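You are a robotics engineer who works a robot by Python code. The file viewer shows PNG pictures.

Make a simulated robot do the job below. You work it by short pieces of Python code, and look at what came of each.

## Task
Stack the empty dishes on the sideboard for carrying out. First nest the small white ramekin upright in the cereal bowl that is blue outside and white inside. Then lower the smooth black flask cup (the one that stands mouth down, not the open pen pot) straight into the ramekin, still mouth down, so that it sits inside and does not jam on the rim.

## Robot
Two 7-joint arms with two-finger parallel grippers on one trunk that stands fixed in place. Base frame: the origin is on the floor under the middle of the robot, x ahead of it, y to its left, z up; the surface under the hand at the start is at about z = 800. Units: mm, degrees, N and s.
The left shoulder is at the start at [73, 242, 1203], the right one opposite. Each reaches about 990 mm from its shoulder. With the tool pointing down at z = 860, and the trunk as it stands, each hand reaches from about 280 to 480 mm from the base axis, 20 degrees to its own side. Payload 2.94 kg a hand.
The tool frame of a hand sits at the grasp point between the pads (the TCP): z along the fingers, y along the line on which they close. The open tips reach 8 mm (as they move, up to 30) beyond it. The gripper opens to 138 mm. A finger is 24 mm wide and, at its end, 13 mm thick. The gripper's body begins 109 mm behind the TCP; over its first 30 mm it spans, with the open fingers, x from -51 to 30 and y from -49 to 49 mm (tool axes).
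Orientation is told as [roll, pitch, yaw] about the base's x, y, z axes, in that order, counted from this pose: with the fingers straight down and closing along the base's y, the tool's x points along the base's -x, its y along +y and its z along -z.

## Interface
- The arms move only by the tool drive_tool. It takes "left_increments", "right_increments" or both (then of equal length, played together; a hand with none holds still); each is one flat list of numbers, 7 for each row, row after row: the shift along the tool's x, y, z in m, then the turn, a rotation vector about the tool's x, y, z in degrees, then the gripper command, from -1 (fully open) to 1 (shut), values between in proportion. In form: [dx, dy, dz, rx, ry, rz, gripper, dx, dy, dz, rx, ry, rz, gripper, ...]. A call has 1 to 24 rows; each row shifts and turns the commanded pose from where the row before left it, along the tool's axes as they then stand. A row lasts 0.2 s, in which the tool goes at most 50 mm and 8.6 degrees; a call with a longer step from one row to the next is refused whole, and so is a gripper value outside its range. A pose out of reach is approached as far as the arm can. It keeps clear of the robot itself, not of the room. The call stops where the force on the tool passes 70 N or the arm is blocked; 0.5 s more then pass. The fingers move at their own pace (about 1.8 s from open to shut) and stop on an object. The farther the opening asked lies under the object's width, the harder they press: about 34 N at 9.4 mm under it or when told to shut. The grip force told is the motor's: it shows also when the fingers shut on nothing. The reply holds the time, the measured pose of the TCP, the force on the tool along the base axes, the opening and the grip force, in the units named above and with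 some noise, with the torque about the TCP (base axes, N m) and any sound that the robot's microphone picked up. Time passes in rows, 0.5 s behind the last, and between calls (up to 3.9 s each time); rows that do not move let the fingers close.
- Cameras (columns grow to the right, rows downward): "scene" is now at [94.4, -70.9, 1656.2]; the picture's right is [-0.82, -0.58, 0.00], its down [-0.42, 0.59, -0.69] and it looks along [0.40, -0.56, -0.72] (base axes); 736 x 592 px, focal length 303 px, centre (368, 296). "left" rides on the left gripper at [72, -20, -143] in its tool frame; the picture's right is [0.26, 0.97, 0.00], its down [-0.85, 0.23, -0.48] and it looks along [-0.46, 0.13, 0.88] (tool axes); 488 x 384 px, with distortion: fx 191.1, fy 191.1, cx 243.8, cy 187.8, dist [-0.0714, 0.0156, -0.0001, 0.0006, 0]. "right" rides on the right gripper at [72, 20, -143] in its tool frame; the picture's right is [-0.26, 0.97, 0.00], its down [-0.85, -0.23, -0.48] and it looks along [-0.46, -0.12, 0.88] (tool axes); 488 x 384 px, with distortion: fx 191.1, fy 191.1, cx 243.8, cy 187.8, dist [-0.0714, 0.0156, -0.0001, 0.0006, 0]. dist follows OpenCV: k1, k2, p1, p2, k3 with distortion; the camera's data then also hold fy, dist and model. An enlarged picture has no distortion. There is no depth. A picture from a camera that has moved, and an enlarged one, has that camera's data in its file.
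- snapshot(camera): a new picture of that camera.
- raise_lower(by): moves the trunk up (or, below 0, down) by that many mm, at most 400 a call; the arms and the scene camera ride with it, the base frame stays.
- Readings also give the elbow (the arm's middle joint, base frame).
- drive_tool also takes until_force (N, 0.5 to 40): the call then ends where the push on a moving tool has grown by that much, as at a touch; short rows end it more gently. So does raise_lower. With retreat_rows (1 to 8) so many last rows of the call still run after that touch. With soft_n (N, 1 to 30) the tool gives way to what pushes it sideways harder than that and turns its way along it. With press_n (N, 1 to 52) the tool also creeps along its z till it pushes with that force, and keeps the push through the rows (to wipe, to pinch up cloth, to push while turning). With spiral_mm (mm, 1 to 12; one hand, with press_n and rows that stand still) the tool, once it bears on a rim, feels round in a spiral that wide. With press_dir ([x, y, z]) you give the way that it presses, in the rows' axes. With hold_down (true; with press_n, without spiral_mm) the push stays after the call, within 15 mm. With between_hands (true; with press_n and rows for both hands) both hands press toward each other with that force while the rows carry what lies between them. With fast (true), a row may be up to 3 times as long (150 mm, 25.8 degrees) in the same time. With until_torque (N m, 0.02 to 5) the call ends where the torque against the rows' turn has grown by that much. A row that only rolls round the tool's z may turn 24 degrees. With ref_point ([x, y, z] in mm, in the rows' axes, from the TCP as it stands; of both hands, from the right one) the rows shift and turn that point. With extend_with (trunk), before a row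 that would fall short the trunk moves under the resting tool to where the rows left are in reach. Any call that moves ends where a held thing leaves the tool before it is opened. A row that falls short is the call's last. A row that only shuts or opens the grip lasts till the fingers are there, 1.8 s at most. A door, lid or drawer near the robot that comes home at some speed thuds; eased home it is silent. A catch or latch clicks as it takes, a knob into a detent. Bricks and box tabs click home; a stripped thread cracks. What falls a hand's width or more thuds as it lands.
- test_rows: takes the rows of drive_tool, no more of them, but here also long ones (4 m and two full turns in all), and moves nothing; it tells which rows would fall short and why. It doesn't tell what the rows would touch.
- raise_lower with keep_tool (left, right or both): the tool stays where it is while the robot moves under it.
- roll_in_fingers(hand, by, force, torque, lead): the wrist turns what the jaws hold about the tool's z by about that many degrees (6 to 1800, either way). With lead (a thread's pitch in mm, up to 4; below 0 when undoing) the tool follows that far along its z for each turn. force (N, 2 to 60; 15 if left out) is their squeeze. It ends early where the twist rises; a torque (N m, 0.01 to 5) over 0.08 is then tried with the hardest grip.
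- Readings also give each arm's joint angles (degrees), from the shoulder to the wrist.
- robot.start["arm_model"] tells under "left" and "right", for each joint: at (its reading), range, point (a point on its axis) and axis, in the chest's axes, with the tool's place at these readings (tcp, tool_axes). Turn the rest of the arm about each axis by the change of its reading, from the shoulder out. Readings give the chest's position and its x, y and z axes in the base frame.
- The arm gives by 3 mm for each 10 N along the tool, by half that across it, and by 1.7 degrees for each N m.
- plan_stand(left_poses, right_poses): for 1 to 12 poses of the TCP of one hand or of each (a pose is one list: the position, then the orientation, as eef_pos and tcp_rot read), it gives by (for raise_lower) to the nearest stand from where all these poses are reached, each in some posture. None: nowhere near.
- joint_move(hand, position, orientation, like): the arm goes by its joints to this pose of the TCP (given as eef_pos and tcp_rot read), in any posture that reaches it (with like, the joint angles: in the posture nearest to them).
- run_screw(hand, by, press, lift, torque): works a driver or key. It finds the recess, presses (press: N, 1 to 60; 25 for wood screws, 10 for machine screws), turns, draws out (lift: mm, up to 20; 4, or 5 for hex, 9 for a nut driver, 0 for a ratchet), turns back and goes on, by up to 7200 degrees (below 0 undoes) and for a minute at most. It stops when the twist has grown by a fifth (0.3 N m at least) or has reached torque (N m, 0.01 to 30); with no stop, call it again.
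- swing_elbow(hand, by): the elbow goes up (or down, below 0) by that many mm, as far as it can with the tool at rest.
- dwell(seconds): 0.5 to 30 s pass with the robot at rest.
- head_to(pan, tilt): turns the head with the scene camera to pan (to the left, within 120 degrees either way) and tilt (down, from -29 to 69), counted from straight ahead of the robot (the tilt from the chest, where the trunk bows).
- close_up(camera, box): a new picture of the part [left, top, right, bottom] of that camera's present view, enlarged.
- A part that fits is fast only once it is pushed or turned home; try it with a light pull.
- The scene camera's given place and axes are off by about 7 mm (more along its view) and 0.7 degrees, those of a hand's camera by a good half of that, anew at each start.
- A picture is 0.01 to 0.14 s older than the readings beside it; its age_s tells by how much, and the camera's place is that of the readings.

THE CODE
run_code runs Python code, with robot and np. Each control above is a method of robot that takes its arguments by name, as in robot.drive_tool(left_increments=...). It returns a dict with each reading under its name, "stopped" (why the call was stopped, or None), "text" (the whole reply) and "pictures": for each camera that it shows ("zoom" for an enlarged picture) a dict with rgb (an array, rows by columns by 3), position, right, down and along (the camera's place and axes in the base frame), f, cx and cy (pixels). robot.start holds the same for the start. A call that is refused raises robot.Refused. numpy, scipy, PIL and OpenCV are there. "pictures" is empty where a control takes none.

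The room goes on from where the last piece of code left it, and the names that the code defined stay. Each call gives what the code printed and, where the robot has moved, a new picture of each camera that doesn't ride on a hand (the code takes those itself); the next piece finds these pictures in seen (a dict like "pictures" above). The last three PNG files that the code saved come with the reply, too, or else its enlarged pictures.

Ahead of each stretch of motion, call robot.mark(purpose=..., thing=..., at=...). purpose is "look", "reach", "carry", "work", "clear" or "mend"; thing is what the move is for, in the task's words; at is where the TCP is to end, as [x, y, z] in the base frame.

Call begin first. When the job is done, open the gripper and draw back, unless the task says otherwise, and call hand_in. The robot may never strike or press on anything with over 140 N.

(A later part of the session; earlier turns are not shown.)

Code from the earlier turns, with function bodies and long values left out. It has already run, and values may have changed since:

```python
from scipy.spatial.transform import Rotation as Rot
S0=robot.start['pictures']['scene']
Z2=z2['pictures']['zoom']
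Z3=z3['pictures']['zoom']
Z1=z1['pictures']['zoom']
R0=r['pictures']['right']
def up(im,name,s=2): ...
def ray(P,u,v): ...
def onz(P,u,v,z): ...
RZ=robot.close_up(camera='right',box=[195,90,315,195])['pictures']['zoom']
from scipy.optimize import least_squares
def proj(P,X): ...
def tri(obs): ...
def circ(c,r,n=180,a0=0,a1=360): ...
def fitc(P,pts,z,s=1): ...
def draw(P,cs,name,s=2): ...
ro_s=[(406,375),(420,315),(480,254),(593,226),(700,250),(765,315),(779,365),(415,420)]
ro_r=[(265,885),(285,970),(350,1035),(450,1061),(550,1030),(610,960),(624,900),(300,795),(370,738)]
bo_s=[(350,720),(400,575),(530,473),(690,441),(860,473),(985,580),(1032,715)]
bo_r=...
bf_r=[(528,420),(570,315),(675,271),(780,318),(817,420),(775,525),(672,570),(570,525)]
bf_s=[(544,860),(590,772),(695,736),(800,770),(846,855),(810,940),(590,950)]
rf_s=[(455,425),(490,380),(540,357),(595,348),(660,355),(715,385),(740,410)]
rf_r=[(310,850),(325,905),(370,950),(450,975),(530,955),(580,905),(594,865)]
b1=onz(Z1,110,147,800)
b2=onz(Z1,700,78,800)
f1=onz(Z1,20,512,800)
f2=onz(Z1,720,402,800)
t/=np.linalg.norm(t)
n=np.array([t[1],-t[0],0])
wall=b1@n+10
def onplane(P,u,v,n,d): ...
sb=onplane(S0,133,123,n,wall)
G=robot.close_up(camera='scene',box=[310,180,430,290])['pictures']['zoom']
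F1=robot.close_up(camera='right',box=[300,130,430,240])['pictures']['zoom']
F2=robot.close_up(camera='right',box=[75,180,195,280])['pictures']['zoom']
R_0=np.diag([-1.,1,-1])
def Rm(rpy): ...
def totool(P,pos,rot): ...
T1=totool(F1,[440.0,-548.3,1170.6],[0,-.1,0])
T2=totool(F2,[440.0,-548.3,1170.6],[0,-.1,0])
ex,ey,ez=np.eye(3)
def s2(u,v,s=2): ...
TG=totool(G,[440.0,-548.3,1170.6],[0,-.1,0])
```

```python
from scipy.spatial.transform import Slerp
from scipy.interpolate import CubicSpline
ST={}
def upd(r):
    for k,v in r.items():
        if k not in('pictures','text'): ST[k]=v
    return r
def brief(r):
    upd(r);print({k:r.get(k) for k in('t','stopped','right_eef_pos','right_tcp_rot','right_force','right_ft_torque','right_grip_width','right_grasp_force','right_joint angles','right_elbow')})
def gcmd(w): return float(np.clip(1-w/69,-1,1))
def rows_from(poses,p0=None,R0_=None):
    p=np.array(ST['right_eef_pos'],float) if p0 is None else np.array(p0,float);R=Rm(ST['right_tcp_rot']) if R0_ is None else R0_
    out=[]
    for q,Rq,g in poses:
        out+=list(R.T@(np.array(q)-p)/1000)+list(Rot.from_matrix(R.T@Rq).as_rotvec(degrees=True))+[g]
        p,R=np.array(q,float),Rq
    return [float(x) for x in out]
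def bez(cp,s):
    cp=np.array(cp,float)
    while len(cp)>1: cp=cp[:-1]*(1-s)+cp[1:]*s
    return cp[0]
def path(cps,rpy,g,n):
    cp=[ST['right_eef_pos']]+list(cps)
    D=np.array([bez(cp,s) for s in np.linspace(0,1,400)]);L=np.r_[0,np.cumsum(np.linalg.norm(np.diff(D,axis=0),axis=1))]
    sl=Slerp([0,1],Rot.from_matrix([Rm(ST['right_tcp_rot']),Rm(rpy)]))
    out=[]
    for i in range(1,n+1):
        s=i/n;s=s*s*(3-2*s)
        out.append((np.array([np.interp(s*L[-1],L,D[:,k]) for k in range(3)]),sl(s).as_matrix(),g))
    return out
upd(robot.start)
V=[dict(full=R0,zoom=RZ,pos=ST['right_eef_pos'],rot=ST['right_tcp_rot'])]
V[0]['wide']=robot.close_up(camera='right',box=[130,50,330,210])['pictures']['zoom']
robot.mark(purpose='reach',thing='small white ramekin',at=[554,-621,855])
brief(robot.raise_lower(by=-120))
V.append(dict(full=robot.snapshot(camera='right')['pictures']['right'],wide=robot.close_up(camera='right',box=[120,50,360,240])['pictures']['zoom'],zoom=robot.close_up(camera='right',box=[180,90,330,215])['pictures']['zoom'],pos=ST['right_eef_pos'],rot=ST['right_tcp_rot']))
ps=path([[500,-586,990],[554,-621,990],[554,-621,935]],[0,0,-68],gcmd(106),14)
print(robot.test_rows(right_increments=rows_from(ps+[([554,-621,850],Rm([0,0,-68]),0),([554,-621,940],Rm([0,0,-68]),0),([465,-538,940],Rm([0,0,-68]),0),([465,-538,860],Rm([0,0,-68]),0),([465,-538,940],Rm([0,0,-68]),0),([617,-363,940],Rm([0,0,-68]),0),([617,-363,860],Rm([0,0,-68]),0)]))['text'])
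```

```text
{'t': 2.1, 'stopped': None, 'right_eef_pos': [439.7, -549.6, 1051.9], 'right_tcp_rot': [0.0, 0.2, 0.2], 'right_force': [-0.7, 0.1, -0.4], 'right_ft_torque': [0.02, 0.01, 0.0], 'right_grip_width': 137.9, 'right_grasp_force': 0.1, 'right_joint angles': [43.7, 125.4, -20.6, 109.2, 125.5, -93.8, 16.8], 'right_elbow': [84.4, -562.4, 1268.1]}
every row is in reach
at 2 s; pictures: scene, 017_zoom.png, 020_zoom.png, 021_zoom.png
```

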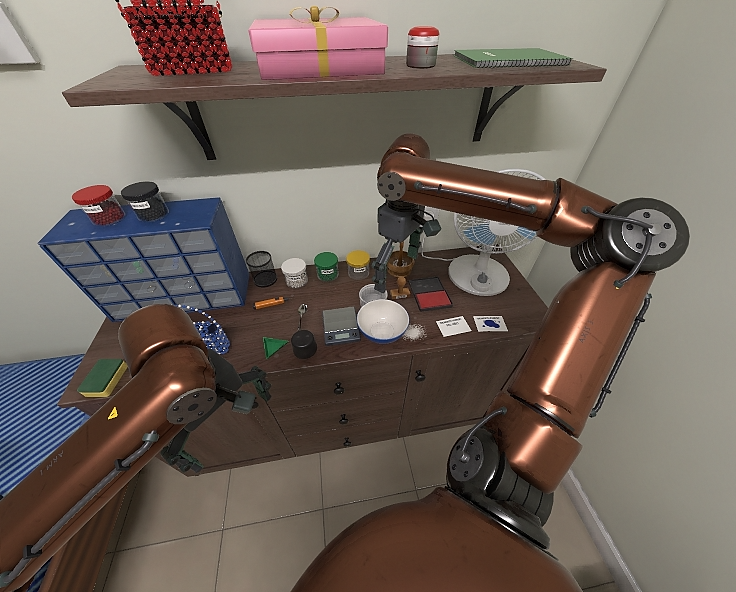

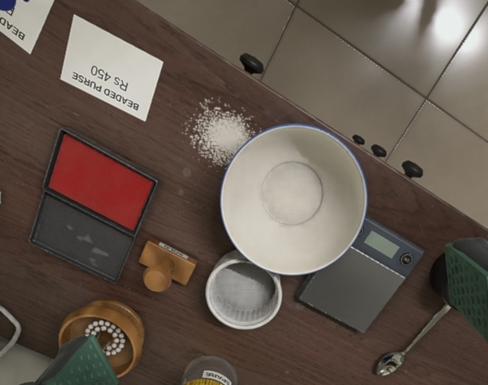

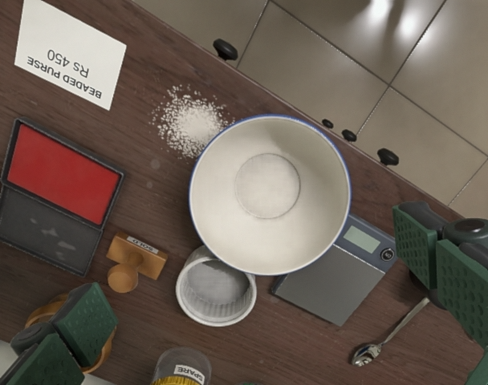

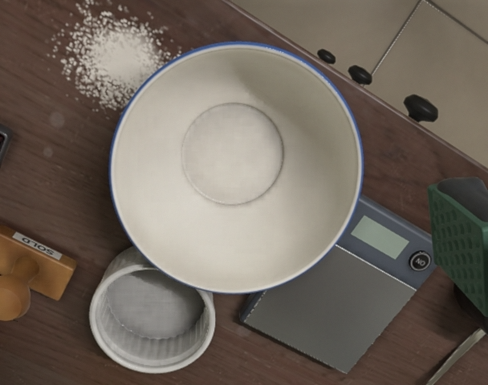

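```python
S1=seen['scene']
S1c=robot.close_up(camera='scene',box=[270,315,340,371])['pictures']['zoom']
L1c=robot.close_up(camera='left',box=[30,120,140,205])['pictures']['zoom']
brief(robot.drive_tool(right_increments=rows_from(path([[495,-584,1000],[552,-620,985],[552,-620,925]],[0,0,-68],gcmd(106),14))))
def grab(box=None):
    d=dict(full=robot.snapshot(camera='right')['pictures']['right'],pos=ST['right_eef_pos'],rot=ST['right_tcp_rot'],w=ST['right_grip_width'])
    if box: d['zoom']=robot.close_up(camera='right',box=box)['pictures']['zoom']
    V.append(d);return d
d=grab([150,100,330,242]);up(d['full']['rgb'],'a.png',2);up(d['zoom']['rgb'],'b.png',3);up(L1c['rgb'],'c.png',2)
```

```text
{'t': 5.9, 'stopped': None, 'right_eef_pos': [551.9, -619.1, 924.4], 'right_tcp_rot': [0.1, 0.2, -68.0], 'right_force': [-0.1, -0.4, -0.1], 'right_ft_torque': [-0.02, 0.0, 0.01], 'right_grip_width': 106.1, 'right_grasp_force': 0.1, 'right_joint angles': [45.4, 94.1, -21.2, 92.0, 96.7, -101.5, 81.9], 'right_elbow': [200.3, -603.5, 1112.3]}
at 6 s; pictures: scene, a.png, b.png, c.png
```

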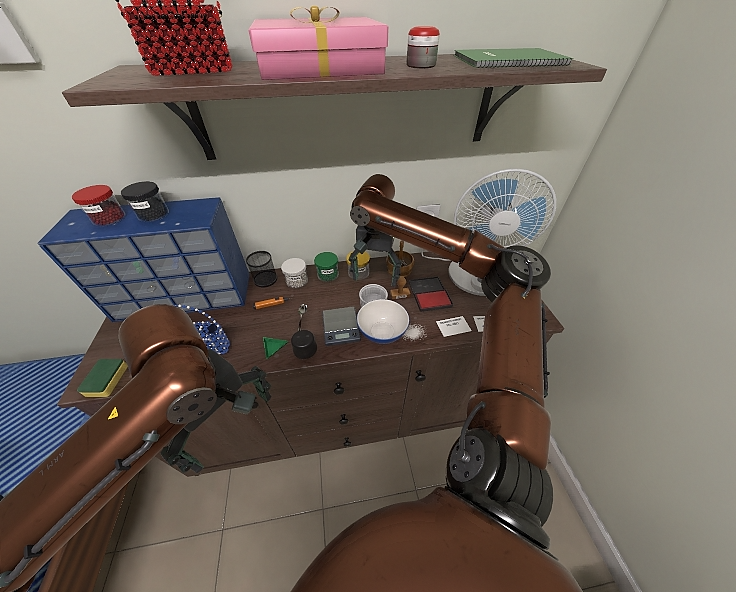

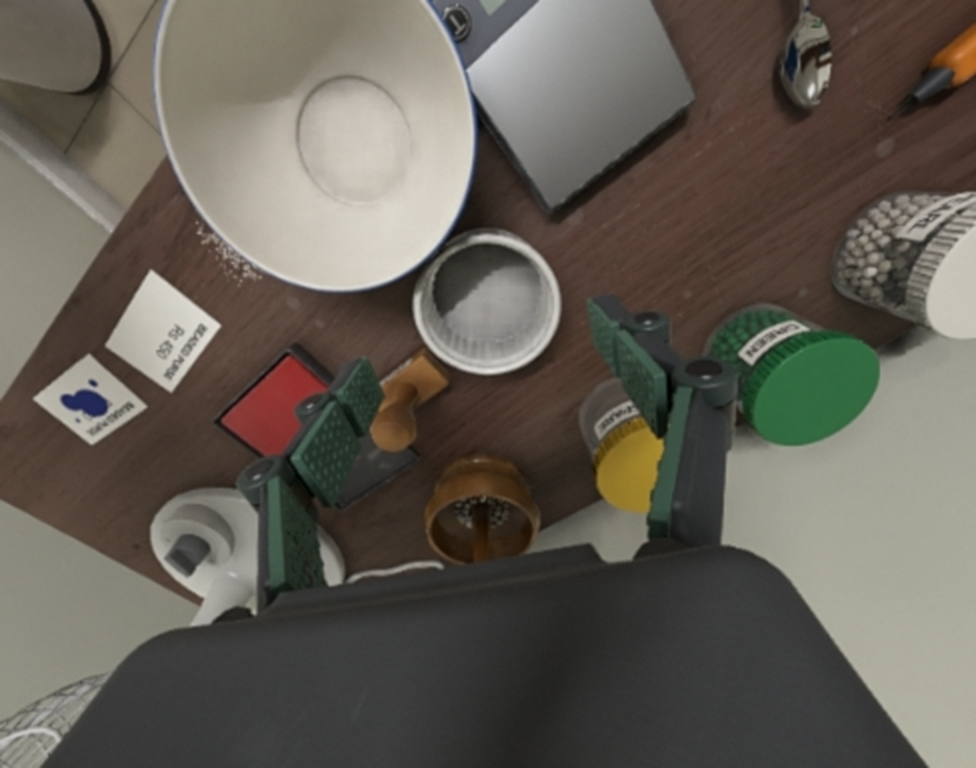

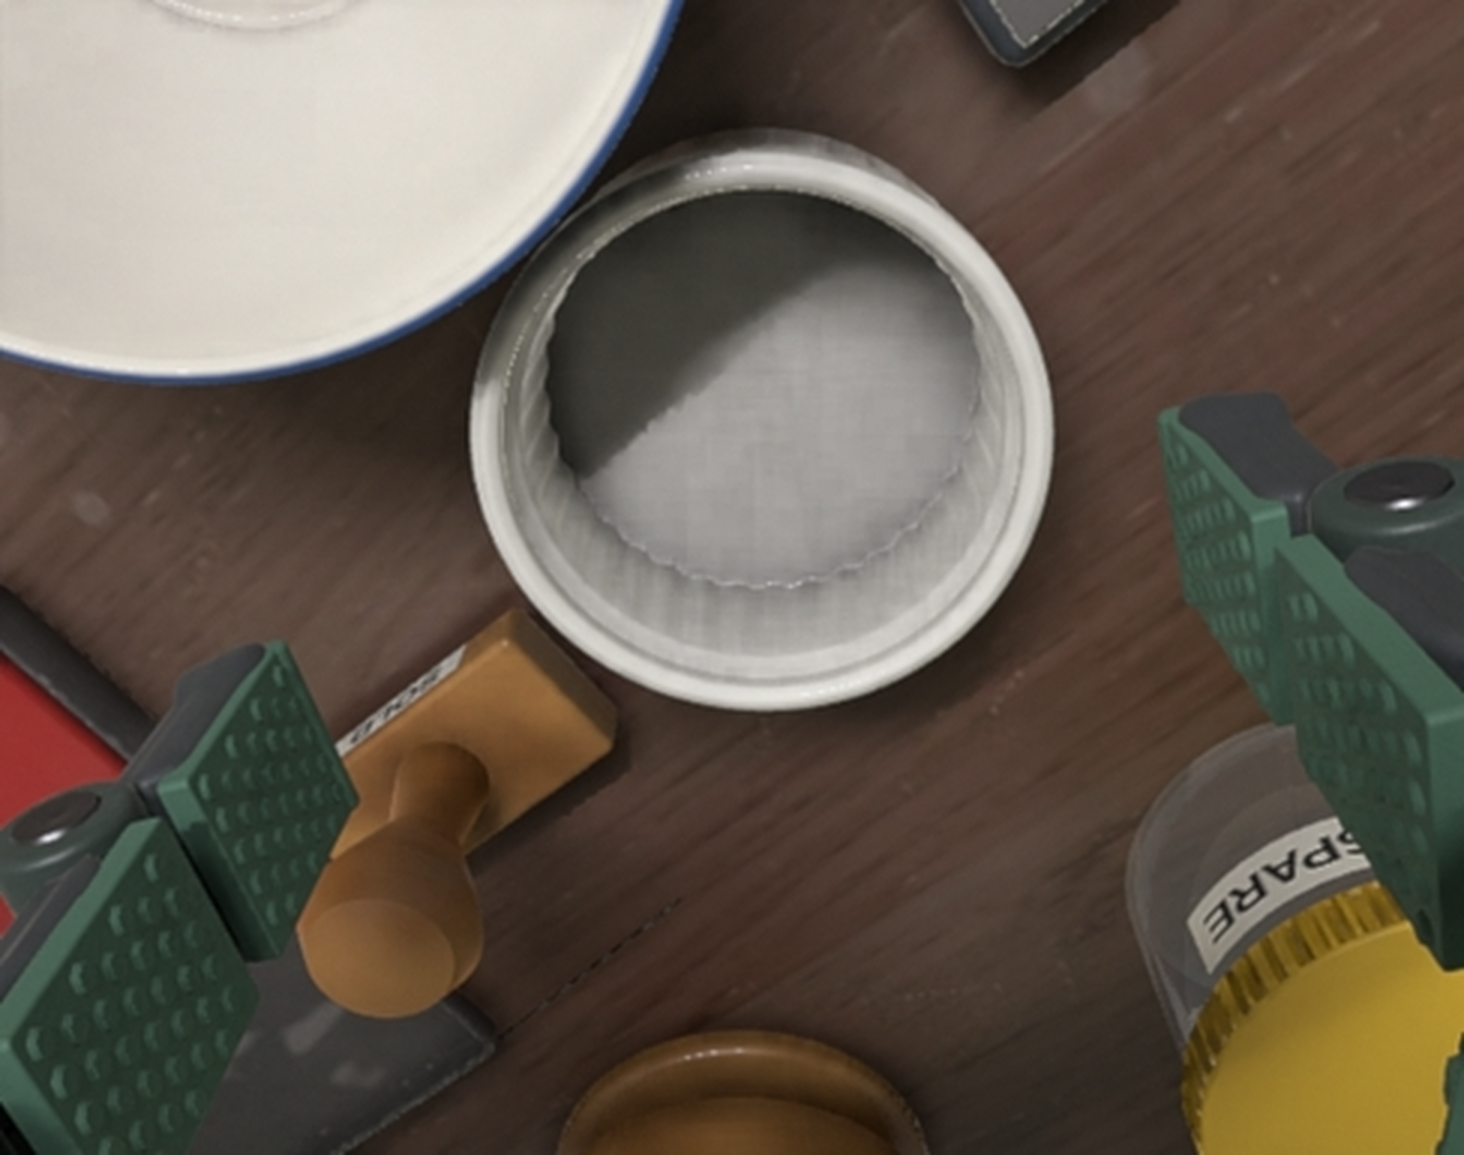

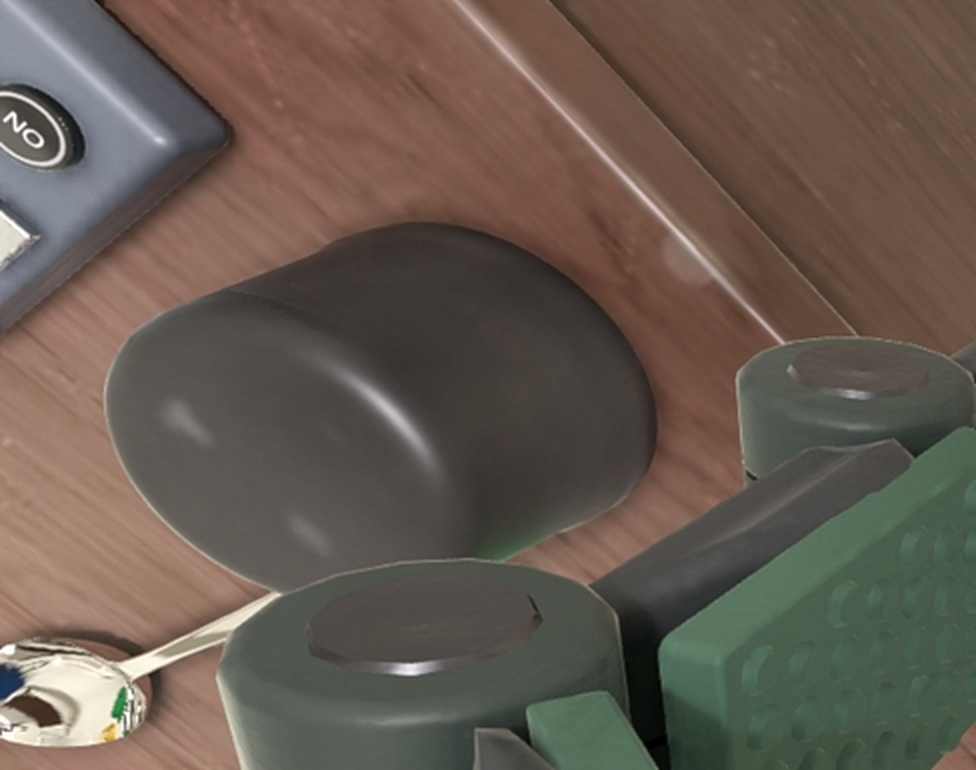

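```python
S2z=robot.close_up(camera='scene',box=[338,255,428,345])['pictures']['zoom']
V[2]['zb']=robot.close_up(camera='right',box=[70,0,260,150])['pictures']['zoom']
V[2]['zc']=robot.close_up(camera='right',box=[10,110,200,260])['pictures']['zoom']
up(S2z['rgb'],'a.png',2);up(V[2]['zb']['rgb'],'b.png',2);up(V[1]['zoom']['rgb'],'c.png',3)
```

```text
at 6 s; pictures: a.png, b.png, c.png
```

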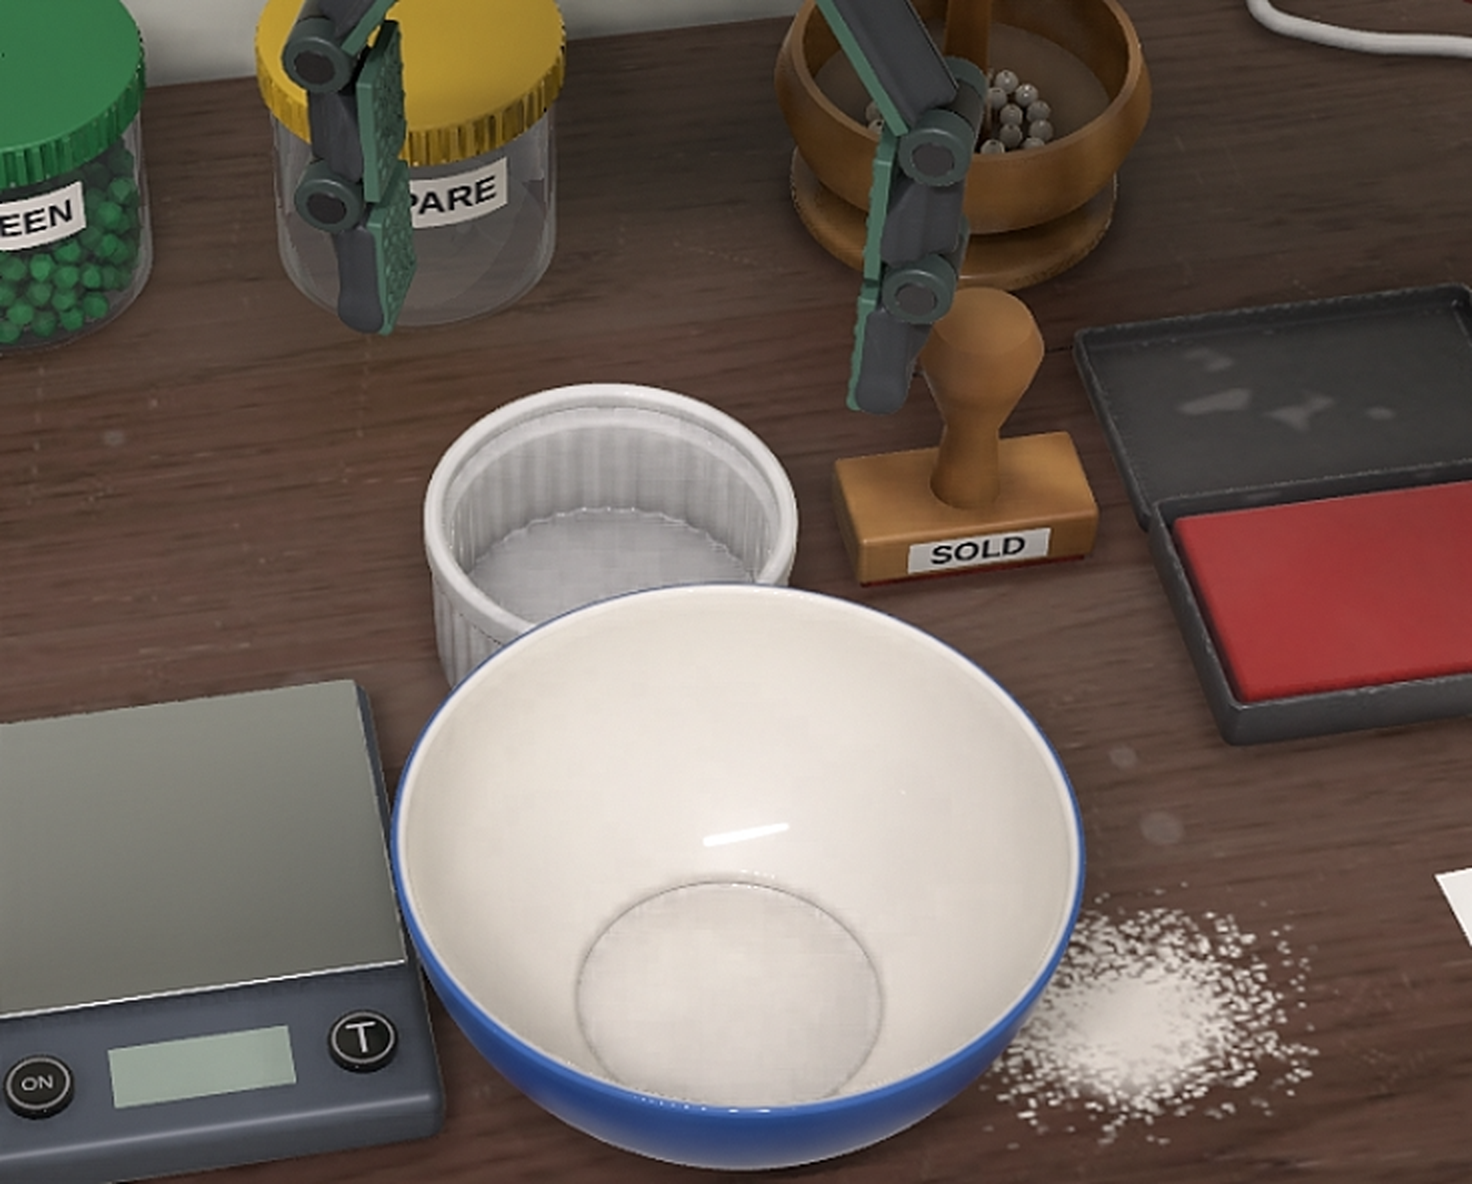

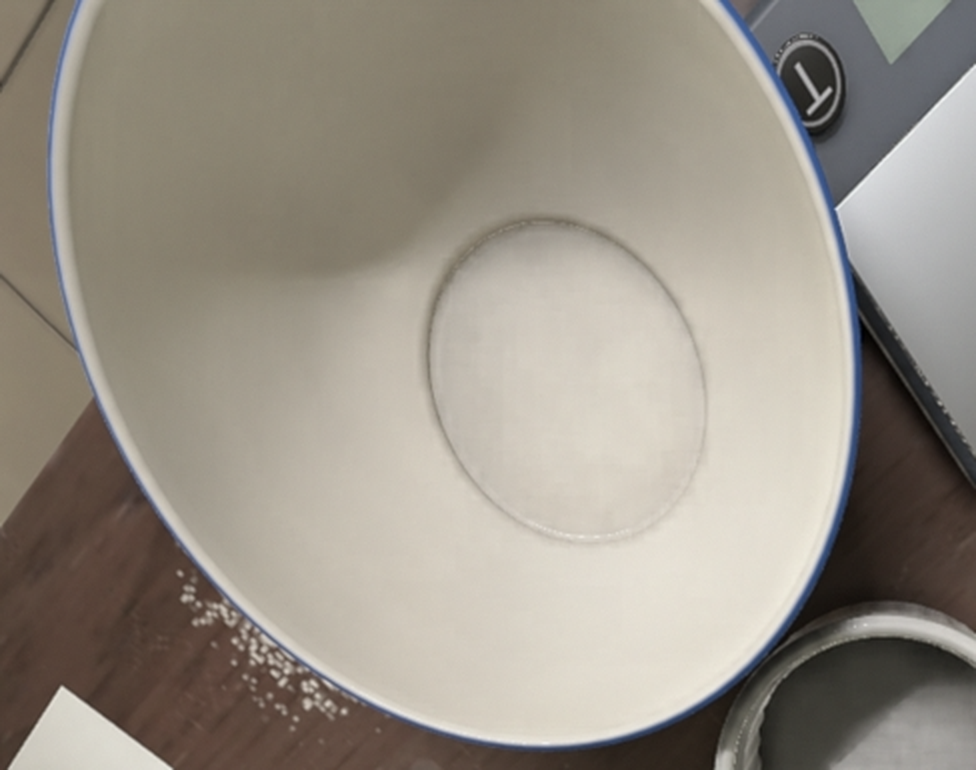

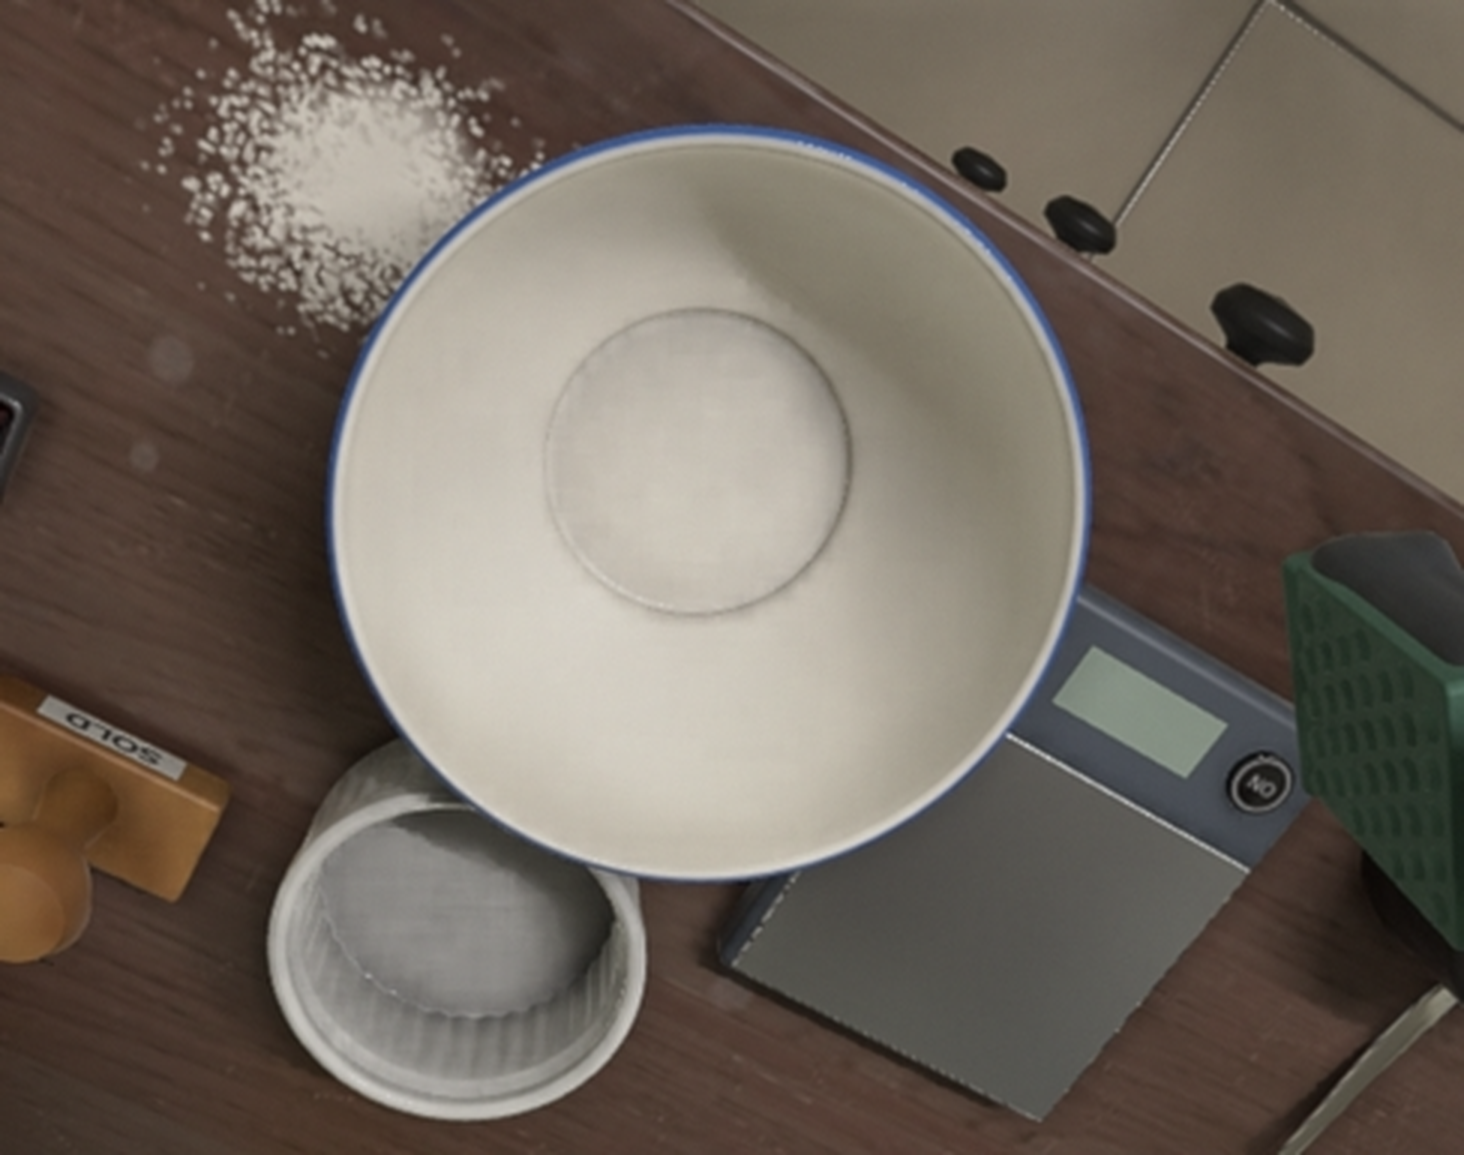

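```python
def corr(P,e,e2=None):
    A=np.c_[P['right'],P['down'],P['along']];Q=dict(P)
    if e2 is not None: e=e+e2
    Q['position']=P['position']+A@e[:3];B=A@Rot.from_rotvec(e[3:],degrees=True).as_matrix()
    Q['right'],Q['down'],Q['along']=B.T;return Q
def rays(P,uv):
    uv=np.atleast_2d(uv).astype(float)
    if P.get('dist') is not None: return np.array([ray(P,*q) for q in uv])
    d=P['along']+np.outer((uv[:,0]-P['cx'])/P['f'],P['right'])+np.outer((uv[:,1]-P['cy'])/P['f'],P['down']);return d/np.linalg.norm(d,axis=1)[:,None]
# name:(picture, camera, station, scale)
IM={'s0':(Z2,'s','s0',2),'s0c':(Z3,'s','s0',1),'s2':(S2z,'s','s2',2),'r0':(RZ,'r','r0',3),'r1':(V[1]['zoom'],'r','r1',3),'r2':(V[2]['zoom'],'r','r2',3),'r2b':(V[2]['zb'],'r','r2',2),'r2f':(V[2]['full'],'r','r2',2),'r0f':(R0,'r','r0',2),'f1':(F1,'r',None,2),'f2':(F2,'r',None,2),'r2t':(V[2]['zoom'],'r',None,3),'s0w':(Z1,'s','s0',1)}
CO={'ro':{'s0':ro_s,'r0':ro_r[:7],'s2':[(424,525),(445,458),(510,403),(608,382),(700,400),(772,452),(798,520)],'r1':[(268,945),(290,1025),(360,1095),(465,1120),(570,1090),(630,1025),(647,955)],'r2':[(470,425),(492,545),(560,642),(660,698),(770,712),(890,680),(990,600),(1045,500),(1054,420),(1025,305),(500,365-55)][:10]},
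'bo':{'s0':bo_s,'r0':bo_r,'s2':[(391,845),(440,700),(570,611),(730,582),(900,615),(1035,720),(1086,860)],'r1':[(326,505),(380,315),(520,178),(715,124),(900,175),(1040,315),(1092,505),(1035,705),(890,840),(705,884),(520,837),(380,700)],'r2b':[(47,170),(72,350),(150,507),(280,655),(420,727),(550,749),(700,712),(810,595),(861,400),(835,205),(750,35)]},
'bf':{'s0':bf_s,'r0':bf_r,'s2':[(577,1000),(620,920),(728,882),(840,922),(882,1000),(850,1078),(620,1085)],'r1':[(544,462),(590,352),(700,308),(808,355),(851,462),(805,572),(697,615),(588,570)],'r2b':[(428,355),(455,265),(545,219),(650,270),(706,400),(680,495),(590,540),(480,492)]},
'rf':{'s0':rf_s,'r0':rf_r,'s2':[(475,570),(520,528),(560,514),(610,508),(680,520),(730,550)],'r2':[(548,400),(580,478),(640,550),(700,577),(770,586),(850,570),(920,522),(965,455),(980,370)],'r1':[(325,900),(365,973),(420,1008),(480,1018),(545,1003),(600,955)]}}
PO={'spot':{'s0':(1139,680),'s2':(1161,828),'r0':(176,321),'r1':(170,358)},
'spotb':{'s0':(1105,604),'s2':(1123,756),'r0':(148,415),'r1':(143,457),'r2':(90,508)},
'ON':{'s0c':(555,311),'s2':(38,1083),'r0':(1209,733),'r1':(1261,786)},
'T':{'s0':(326,901),'s2':(362,1038),'r2b':(808,83)},
'lcd':{'s0':(253,886),'s2':(290,1026),'r0':(1009,652),'r1':(1054,702),'r2b':(892,65)},
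'pc':{'s0':(335,531),'s2':(354,681),'r0':(706,917),'r1':(733,964),'r2':(1022,47)},
'pc2':{'s0c':(510,86),'r0':(1005,1072),'r1':(1040,1120),'r2f':(693,97)},
'sold':{'s0':(1041,369),'s2':(1049,528),'r0':(46,665),'r1':(38,712)},
'sold2':{'s0':(900,388),'s2':(909,544),'r0':(176,731),'r1':(178,780),'r2':(459,664)},
'card1':{'r0f':(317,109),'r2f':(151,269),'s0w':(649,381)} ,
'knob':{'s0':(963,170),'r0':(28,833),'r2':(377,958)}}
PO['card1']={'r0f':(390,146),'r2f':(151,269),'s0w':(649,381)}
PO['card2']={'r0f':(374,194),'r2f':(221,325),'s0w':(628,329)}
PO['card3']={'r0f':(304,160),'r2f':(171,392),'s0w':(715,312)}
# knuckles: (image, station pose, sign, which, opening key, uv)
P0=([440.0,-548.3,1170.6],[0,-.1,0]);P2=(V[2]['pos'],V[2]['rot'])
KN=[('f1',P0,1,0,138,(394,214)),('f1',P0,1,1,138,(710,405)),('f2',P0,-1,0,138,(475,250)),('f2',P0,-1,1,138,(195,565)),
('r2t',P2,1,0,106,(1400,485)),('r2t',P2,-1,0,106,(57,818)),('s2',P2,1,0,106,(325,206)),('s2',P2,1,1,106,(314,62)),('s2',P2,-1,0,106,(918,299)),('s2',P2,-1,1,106,(933,157))]
def BA(IM,CO,PO,KN,init):
    keys=list(init);sz=[len(init[k]) for k in keys];off=np.r_[0,np.cumsum(sz)]
    un=lambda x:{k:x[off[i]:off[i+1]] for i,k in enumerate(keys)}
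    def f(x,show=False):
        p=un(x);res=[]
        C={k:corr(v[0],p['e'+v[1]],p.get('st'+str(v[2]))) for k,v in IM.items()}
        res+=list(p['er']/[2.5,2.5,3,.3,.3,.3])+list(p['es']/[5,5,8,.5,.5,.5])
        for k in p:
            if k.startswith('st'): res+=list(p[k]/[.3,.3,.3,.06,.06,.06])
        for k,o in CO.items():
            c=p[k]
            for im,uv in o.items():
                P=C[im];d=rays(P,(np.array(uv)+.5)/IM[im][3]);X=P['position']+d*((c[2]-P['position'][2])/d[:,2])[:,None]
                e=np.hypot(X[:,0]-c[0],X[:,1]-c[1])-c[3];res+=list(e/.4)
                if show:print(k,im,np.abs(e).mean().round(2),end='; ')
        for a,b in(('ro','rf'),('bo','bf')): res+=list((p[a][:2]-p[b][:2])/.3)
        for k,o in PO.items():
            for im,uv in o.items():
                P=C[im];d=rays(P,(np.array(uv)+.5)/IM[im][3])[0];e=np.cross(p[k]-P['position'],d);res+=list(e/(.8 if im[-1] in 'fw' else .4))
                if show:print(k,im,np.linalg.norm(e).round(2),end='; ')
        for im,(pos,rot),sg,wh,w,uv in KN:
            q=np.array([p['kn'][0],sg*(w/2+p['kn'][1]),p['kz%d'%w][0]-wh*p['kn'][2]]);X=np.array(pos)+Rm(rot)@q
            P=C[im];d=rays(P,(np.array(uv)+.5)/IM[im][3])[0];e=np.cross(X-P['position'],d);res+=list(e/.5)
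            if show:print('kn',im,np.linalg.norm(e).round(2),end='; ')
        res+=[(p['kn'][0]-13)/1.]
        return np.array(res)
    o=least_squares(f,np.concatenate([np.array(init[k],float) for k in keys]),loss='soft_l1',f_scale=2)
    f(o.x,True);print();return un(o.x)
init=dict(er=np.zeros(6),es=np.zeros(6),ro=[554,-621,845,44],rf=[554,-621,805,38],bo=[465,-538,870,74],bf=[465,-538,806,35],kn=[13,10,38],kz138=[-30],kz106=[-18])
for s in('s0','s2','r0','r1','r2'):init['st'+s]=np.zeros(6)
for k,o in PO.items(): init[k]=tri([(IM[im][0],uv[0]/IM[im][3],uv[1]/IM[im][3]) for im,uv in o.items()])[0]
B=BA(IM,CO,PO,KN,init)
for k,v in B.items():print(k,v.round(2))
```

```text
ro s0 0.32; ro r0 0.3; ro s2 0.27; ro r1 0.34; ro r2 0.48; bo s0 0.43; bo r0 0.48; bo s2 0.35; bo r1 0.46; bo r2b 0.57; bf s0 0.15; bf r0 0.36; bf s2 0.25; bf r1 0.24; bf r2b 0.29; rf s0 0.38; rf r0 0.33; rf s2 0.26; rf r2 0.3; rf r1 0.36; spot s0 0.27; spot s2 0.32; spot r0 0.16; spot r1 0.36; spotb s0 0.22; spotb s2 0.11; spotb r0 0.29; spotb r1 0.3; spotb r2 0.11; ON s0c 0.29; ON s2 0.58; ON r0 0.37; ON r1 0.13; T s0 0.12; T s2 0.21; T r2b 0.17; lcd s0 0.12; lcd s2 0.48; lcd r0 0.08; lcd r1 0.21; lcd r2b 0.26; pc s0 0.07; pc s2 0.07; pc r0 0.19; pc r1 0.36; pc r2 0.04; pc2 s0c 0.45; pc2 r0 0.84; pc2 r1 0.16; pc2 r2f 0.12; sold s0 0.19; sold s2 0.11; sold r0 0.54; sold r1 0.22; sold2 s0 0.18; sold2 s2 0.35; sold2 r0 0.07; sold2 r1 0.2; sold2 r2 0.46; card1 r0f 1.17; card1 r2f 0.31; card1 s0w 0.78; knob s0 0.33; knob r0 0.33; knob r2 0.16; card2 r0f 1.09; card2 r2f 0.19; card2 s0w 1.2; card3 r0f 0.57; card3 r2f 0.66; card3 s0w 0.28; kn f1 0.55; kn f1 0.37; kn f2 0.77; kn f2 0.9; kn r2t 1.32; kn r2t 1.42; kn s2 0.37; kn s2 0.48; kn s2 0.24; kn s2 0.42; 
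er [ 3.89 -0.89 -1.6  -0.02  0.02  0.02]
es [-10.65   2.62  -0.49   0.08  -0.21   0.15]
ro [ 554.3  -617.17  843.19   44.96]
rf [ 554.52 -617.39  805.42   38.14]
bo [ 464.52 -534.56  866.82   74.53]
bf [ 464.32 -534.49  807.59   34.44]
kn [12.13 14.51 41.2 ]
kz138 [-26.25]
kz106 [-13.2]
sts0 [-0.02 -0.02  0.01  0.01  0.01  0.03]
sts2 [-0.01  0.03 -0.01 -0.01 -0.02 -0.03]
str0 [-0.3  -0.21 -0.07  0.09 -0.05 -0.07]
str1 [ 0.34  0.28  0.12 -0.08  0.06  0.02]
str2 [-0.04 -0.18  0.04  0.01 -0.01  0.02]
spot [ 412.05 -642.89  797.62]
spotb [ 430.75 -657.18  798.02]
ON [ 571.72 -421.7   816.72]
T [ 520.87 -472.29  817.57]
lcd [ 537.73 -466.82  815.45]
pc [ 587.22 -556.52  816.53]
pc2 [ 654.61 -488.19  817.44]
sold [ 478.34 -700.33  812.71]
sold2 [ 503.36 -674.6   813.31]
card1 [ 307.59 -627.77  797.8 ]
knob [ 501.41 -698.1   872.73]
card2 [ 352.37 -666.96  797.95]
card3 [ 293.3  -734.47  797.56]
at 6 s; pictures: none, as the robot has not moved
```

```python
cs=lambda P:corr(P,B['es']);cr=lambda P:corr(P,B['er'])
Ts=totool(cs(S2z),*P2);Tr=totool(cr(V[2]['zoom']),*P2)
print('tip +y',tri([(Ts,392/2,333/2),(Tr,1158/3,413/3)]))
print('tip -y',tri([(Ts,848/2,407/2),(Tr,286/3,642/3)]))
print('kn +y',tri([(Ts,325/2,206/2),(Tr,1400/3,485/3)]))
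print('kn -y',tri([(Ts,918/2,299/2),(Tr,57/3,818/3)]))
for uv,y in [((1158,413),53),((1187,600),53),((286,642),-53),((358,800),-53)]: print(onplane(Tr,uv[0]/3,uv[1]/3,ey,y).round(1))
Lf=robot.snapshot(camera='left')['pictures']['left'];up(Lf['rgb'],'a.png',2)
```

```text
tip +y (array([13.6, 52.2, 20.4]), [0.1, 0.1])
tip -y (array([ 12.5, -54. ,  21.7]), [0.1, 0.1])
kn +y (array([ 14.9,  65.8, -16.4]), [0.3, 0.3])
kn -y (array([ 13.7, -67.6, -15. ]), [0.3, 0.3])
[12.2 53.  24.4]
[-11.9  53.   24. ]
[ 13.3 -53.   19.6]
[ -9.4 -53.   19. ]
at 6 s; pictures: a.png
```

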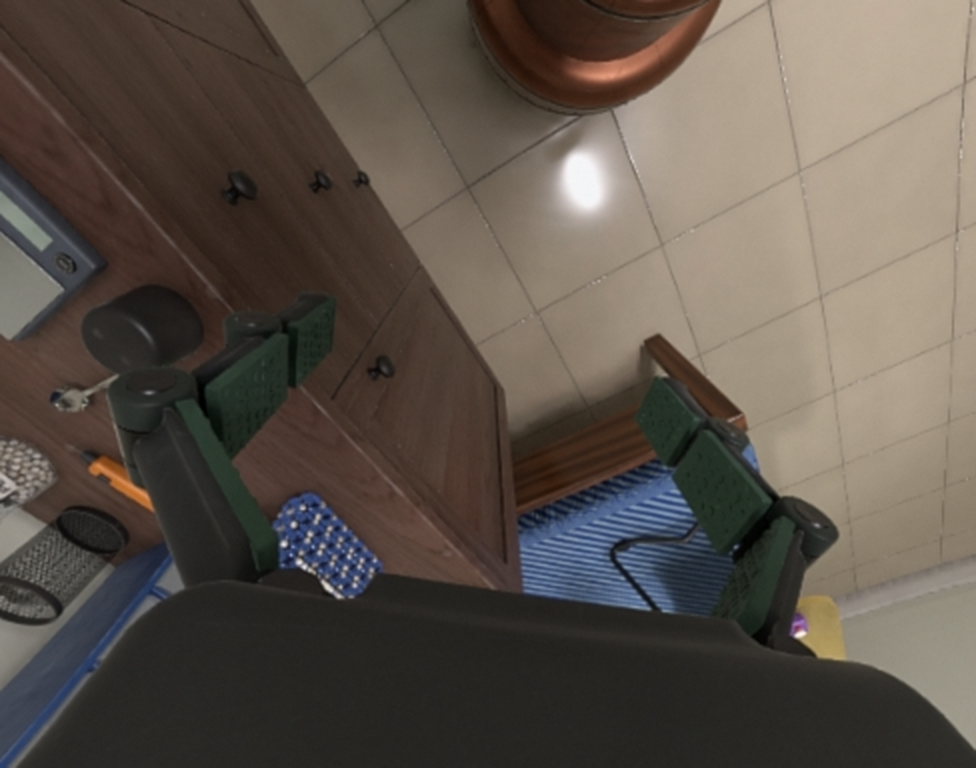

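```python
RY=[0,0,-68]
robot.mark(purpose='reach',thing='small white ramekin',at=[554.7,-617.3,856])
ps=path([[554.7,-617.3,895],[554.7,-617.3,856]],RY,gcmd(106),8)
ps+=[(ps[-1][0],ps[-1][1],gcmd(82))]*2
brief(robot.drive_tool(right_increments=rows_from(ps)))
d=grab([150,100,330,242]);up(d['zoom']['rgb'],'a.png',3)
S3z=robot.close_up(camera='scene',box=[338,255,428,345])['pictures']['zoom'];up(S3z['rgb'],'b.png',2)
```

```text
{'t': 8.8, 'stopped': None, 'right_eef_pos': [556.5, -617.0, 857.3], 'right_tcp_rot': [0.0, -0.2, -68.0], 'right_force': [-0.4, 0.1, 0.5], 'right_ft_torque': [0.02, -0.02, 0.05], 'right_grip_width': 81.9, 'right_grasp_force': 0.4, 'right_joint angles': [39.0, 92.2, -22.7, 94.1, 93.7, -93.7, 82.5], 'right_elbow': [196.2, -606.4, 1088.7]}
at 9 s; pictures: scene, a.png, b.png
```

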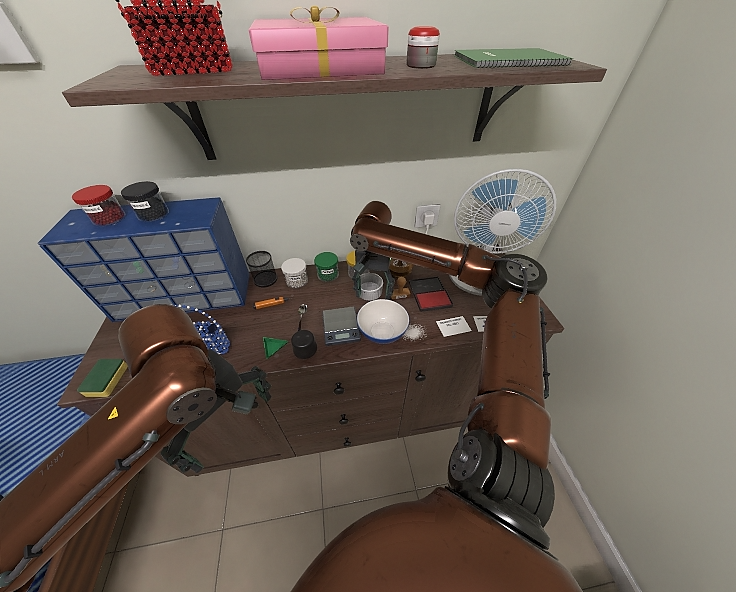

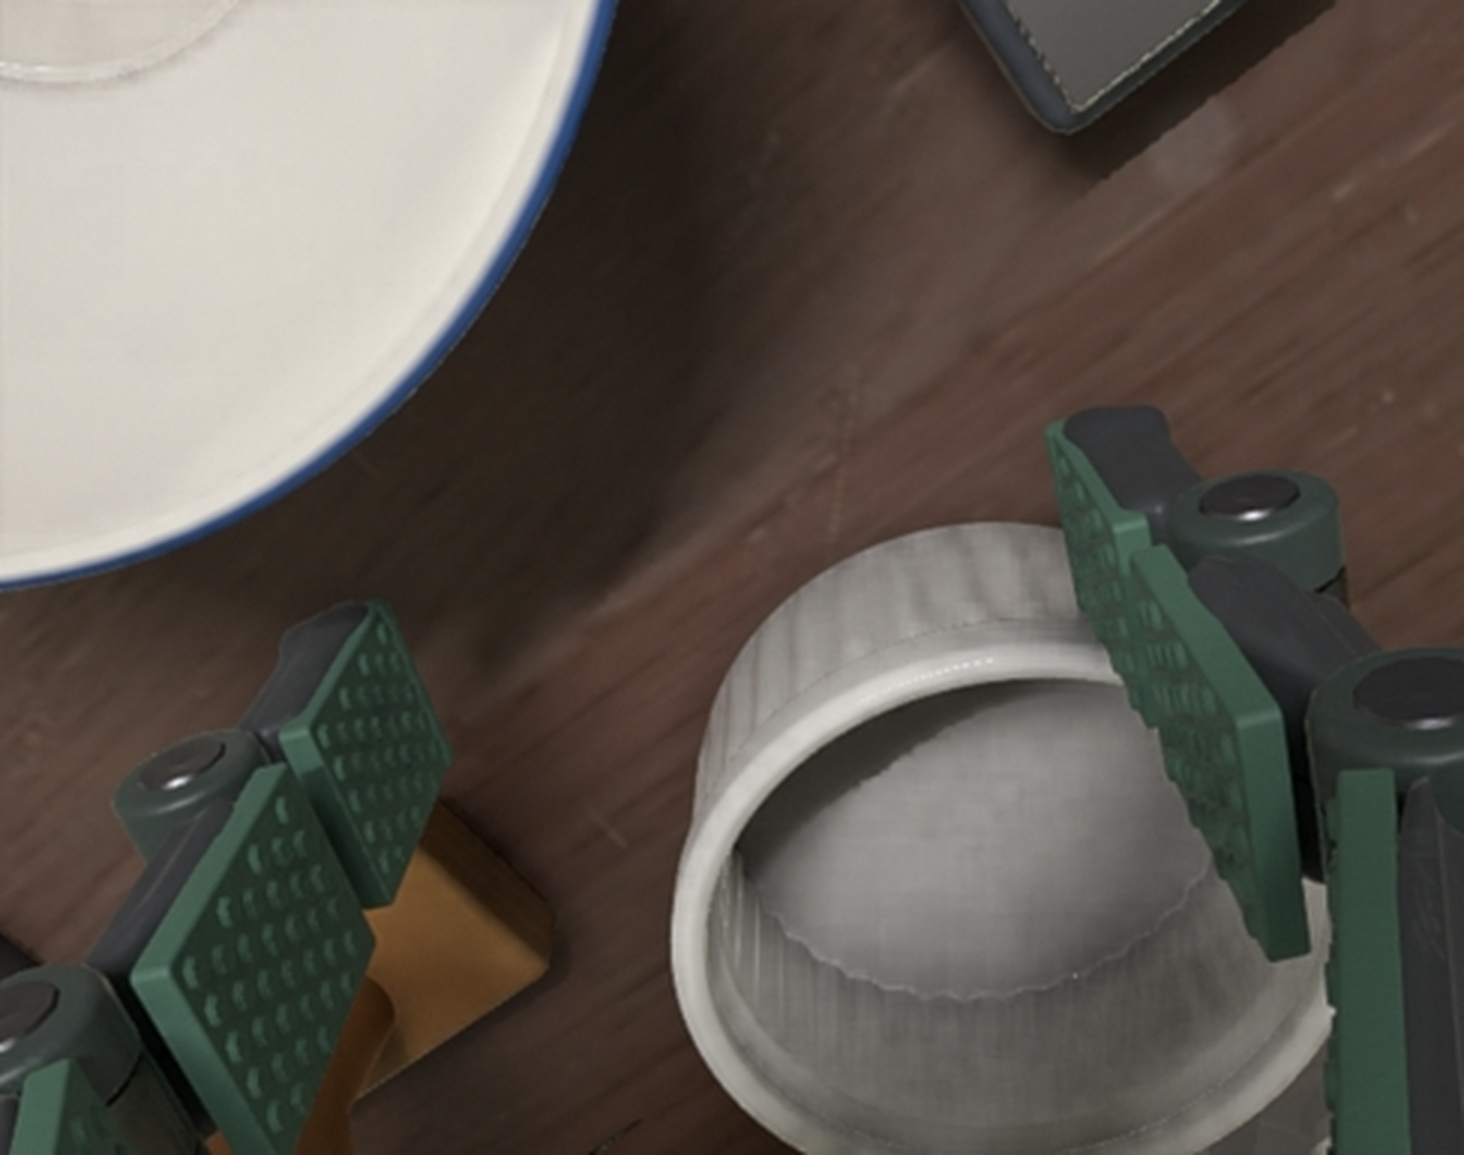

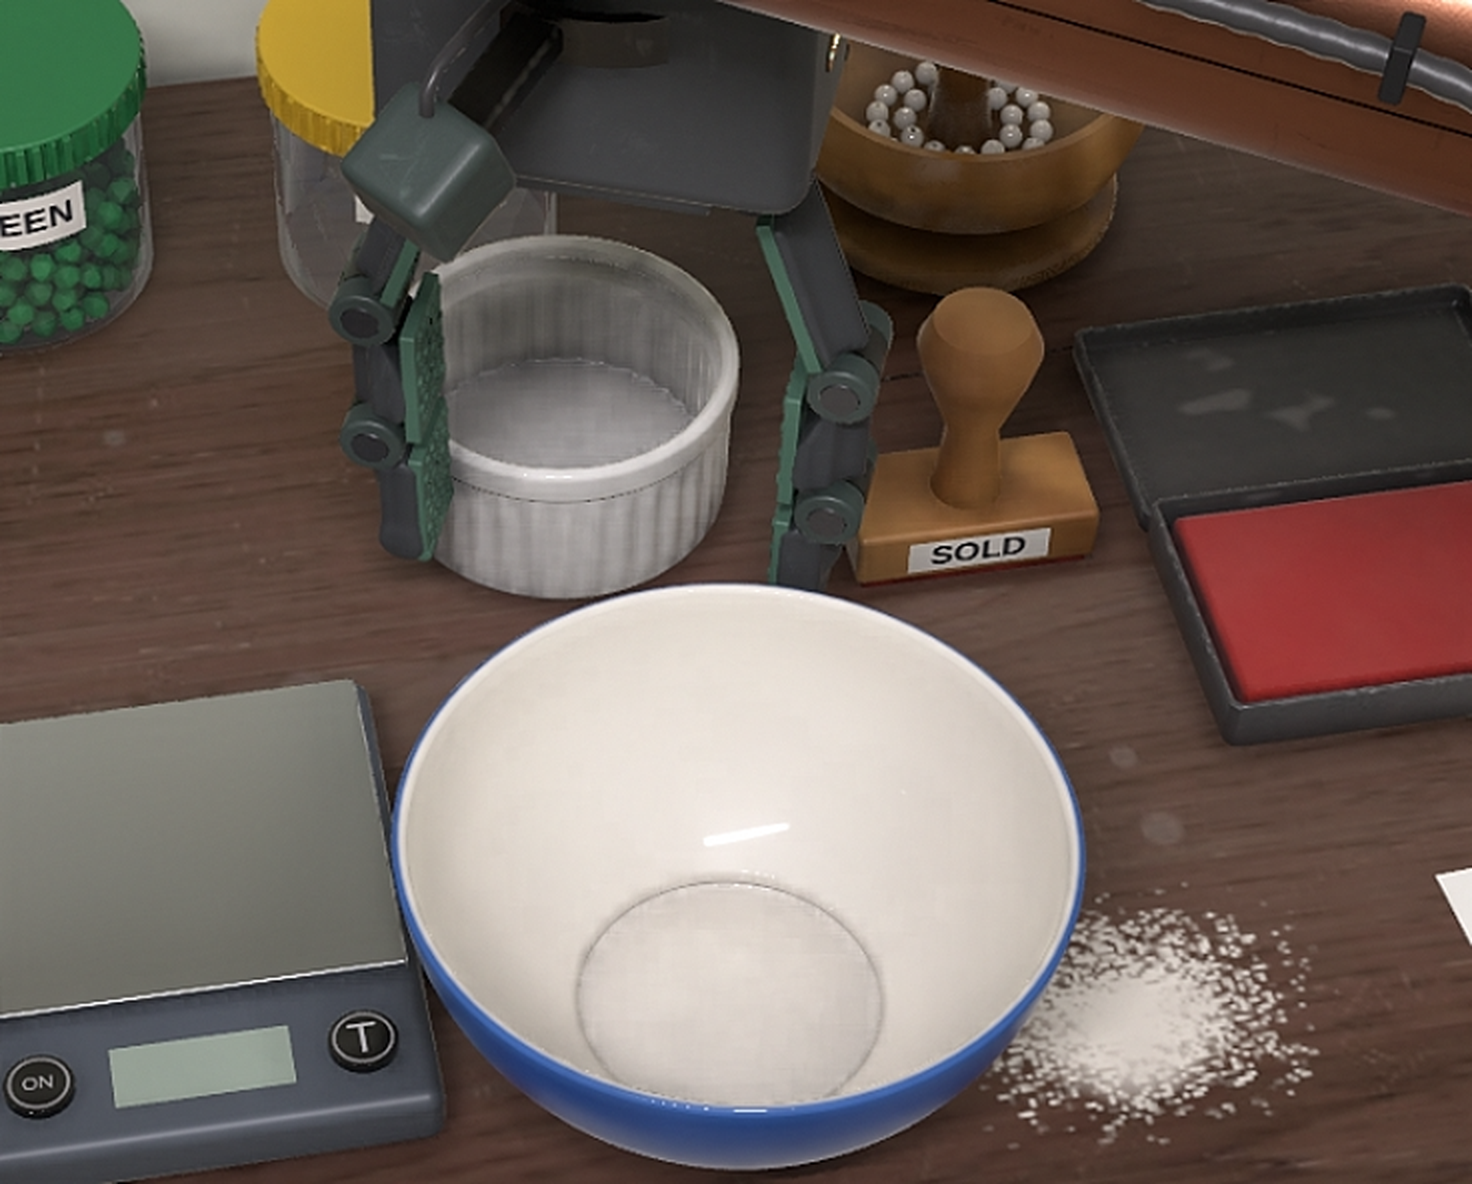

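```python
d=grab([190,150,370,292]);up(d['zoom']['rgb'],'a.png',3);up(d['full']['rgb'],'b.png',2)
print(fitc(cs(S3z),[(440,265),(500,242),(560,235),(650,250),(715,298),(740,365)],843.2,2))
print(fitc(cr(V[3]['zoom']),[(670,935),(685,1020),(730,1098),(790,1148),(680,875)],843.2,3))
print(fitc(cs(S3z),[(450,568),(500,591),(560,599),(650,580),(705,535),(724,485)],798.5,2))
print(fitc(cr(V[3]['zoom']),[(760,905),(810,952),(880,987),(960,998),(1076,975),(1160,922),(1200,875)],805.4,3))
S4z=robot.close_up(camera='scene',box=[338,255,428,345])['pictures']['zoom'];print(np.abs(S4z['rgb'].astype(float)-S3z['rgb']).mean());up(S4z['rgb'],'c.png',1)
```

```text
(array([ 596.7, -655.1,   45.4]), np.float64(0.21))
(array([ 597.8, -655.5,   46.3]), np.float64(0.07))
(array([ 596.7, -655.9,   42.2]), np.float64(0.11))
(array([ 596.4, -655.8,   38.7]), np.float64(0.06))
0.8117954061398355
at 9 s; pictures: a.png, b.png, c.png
```

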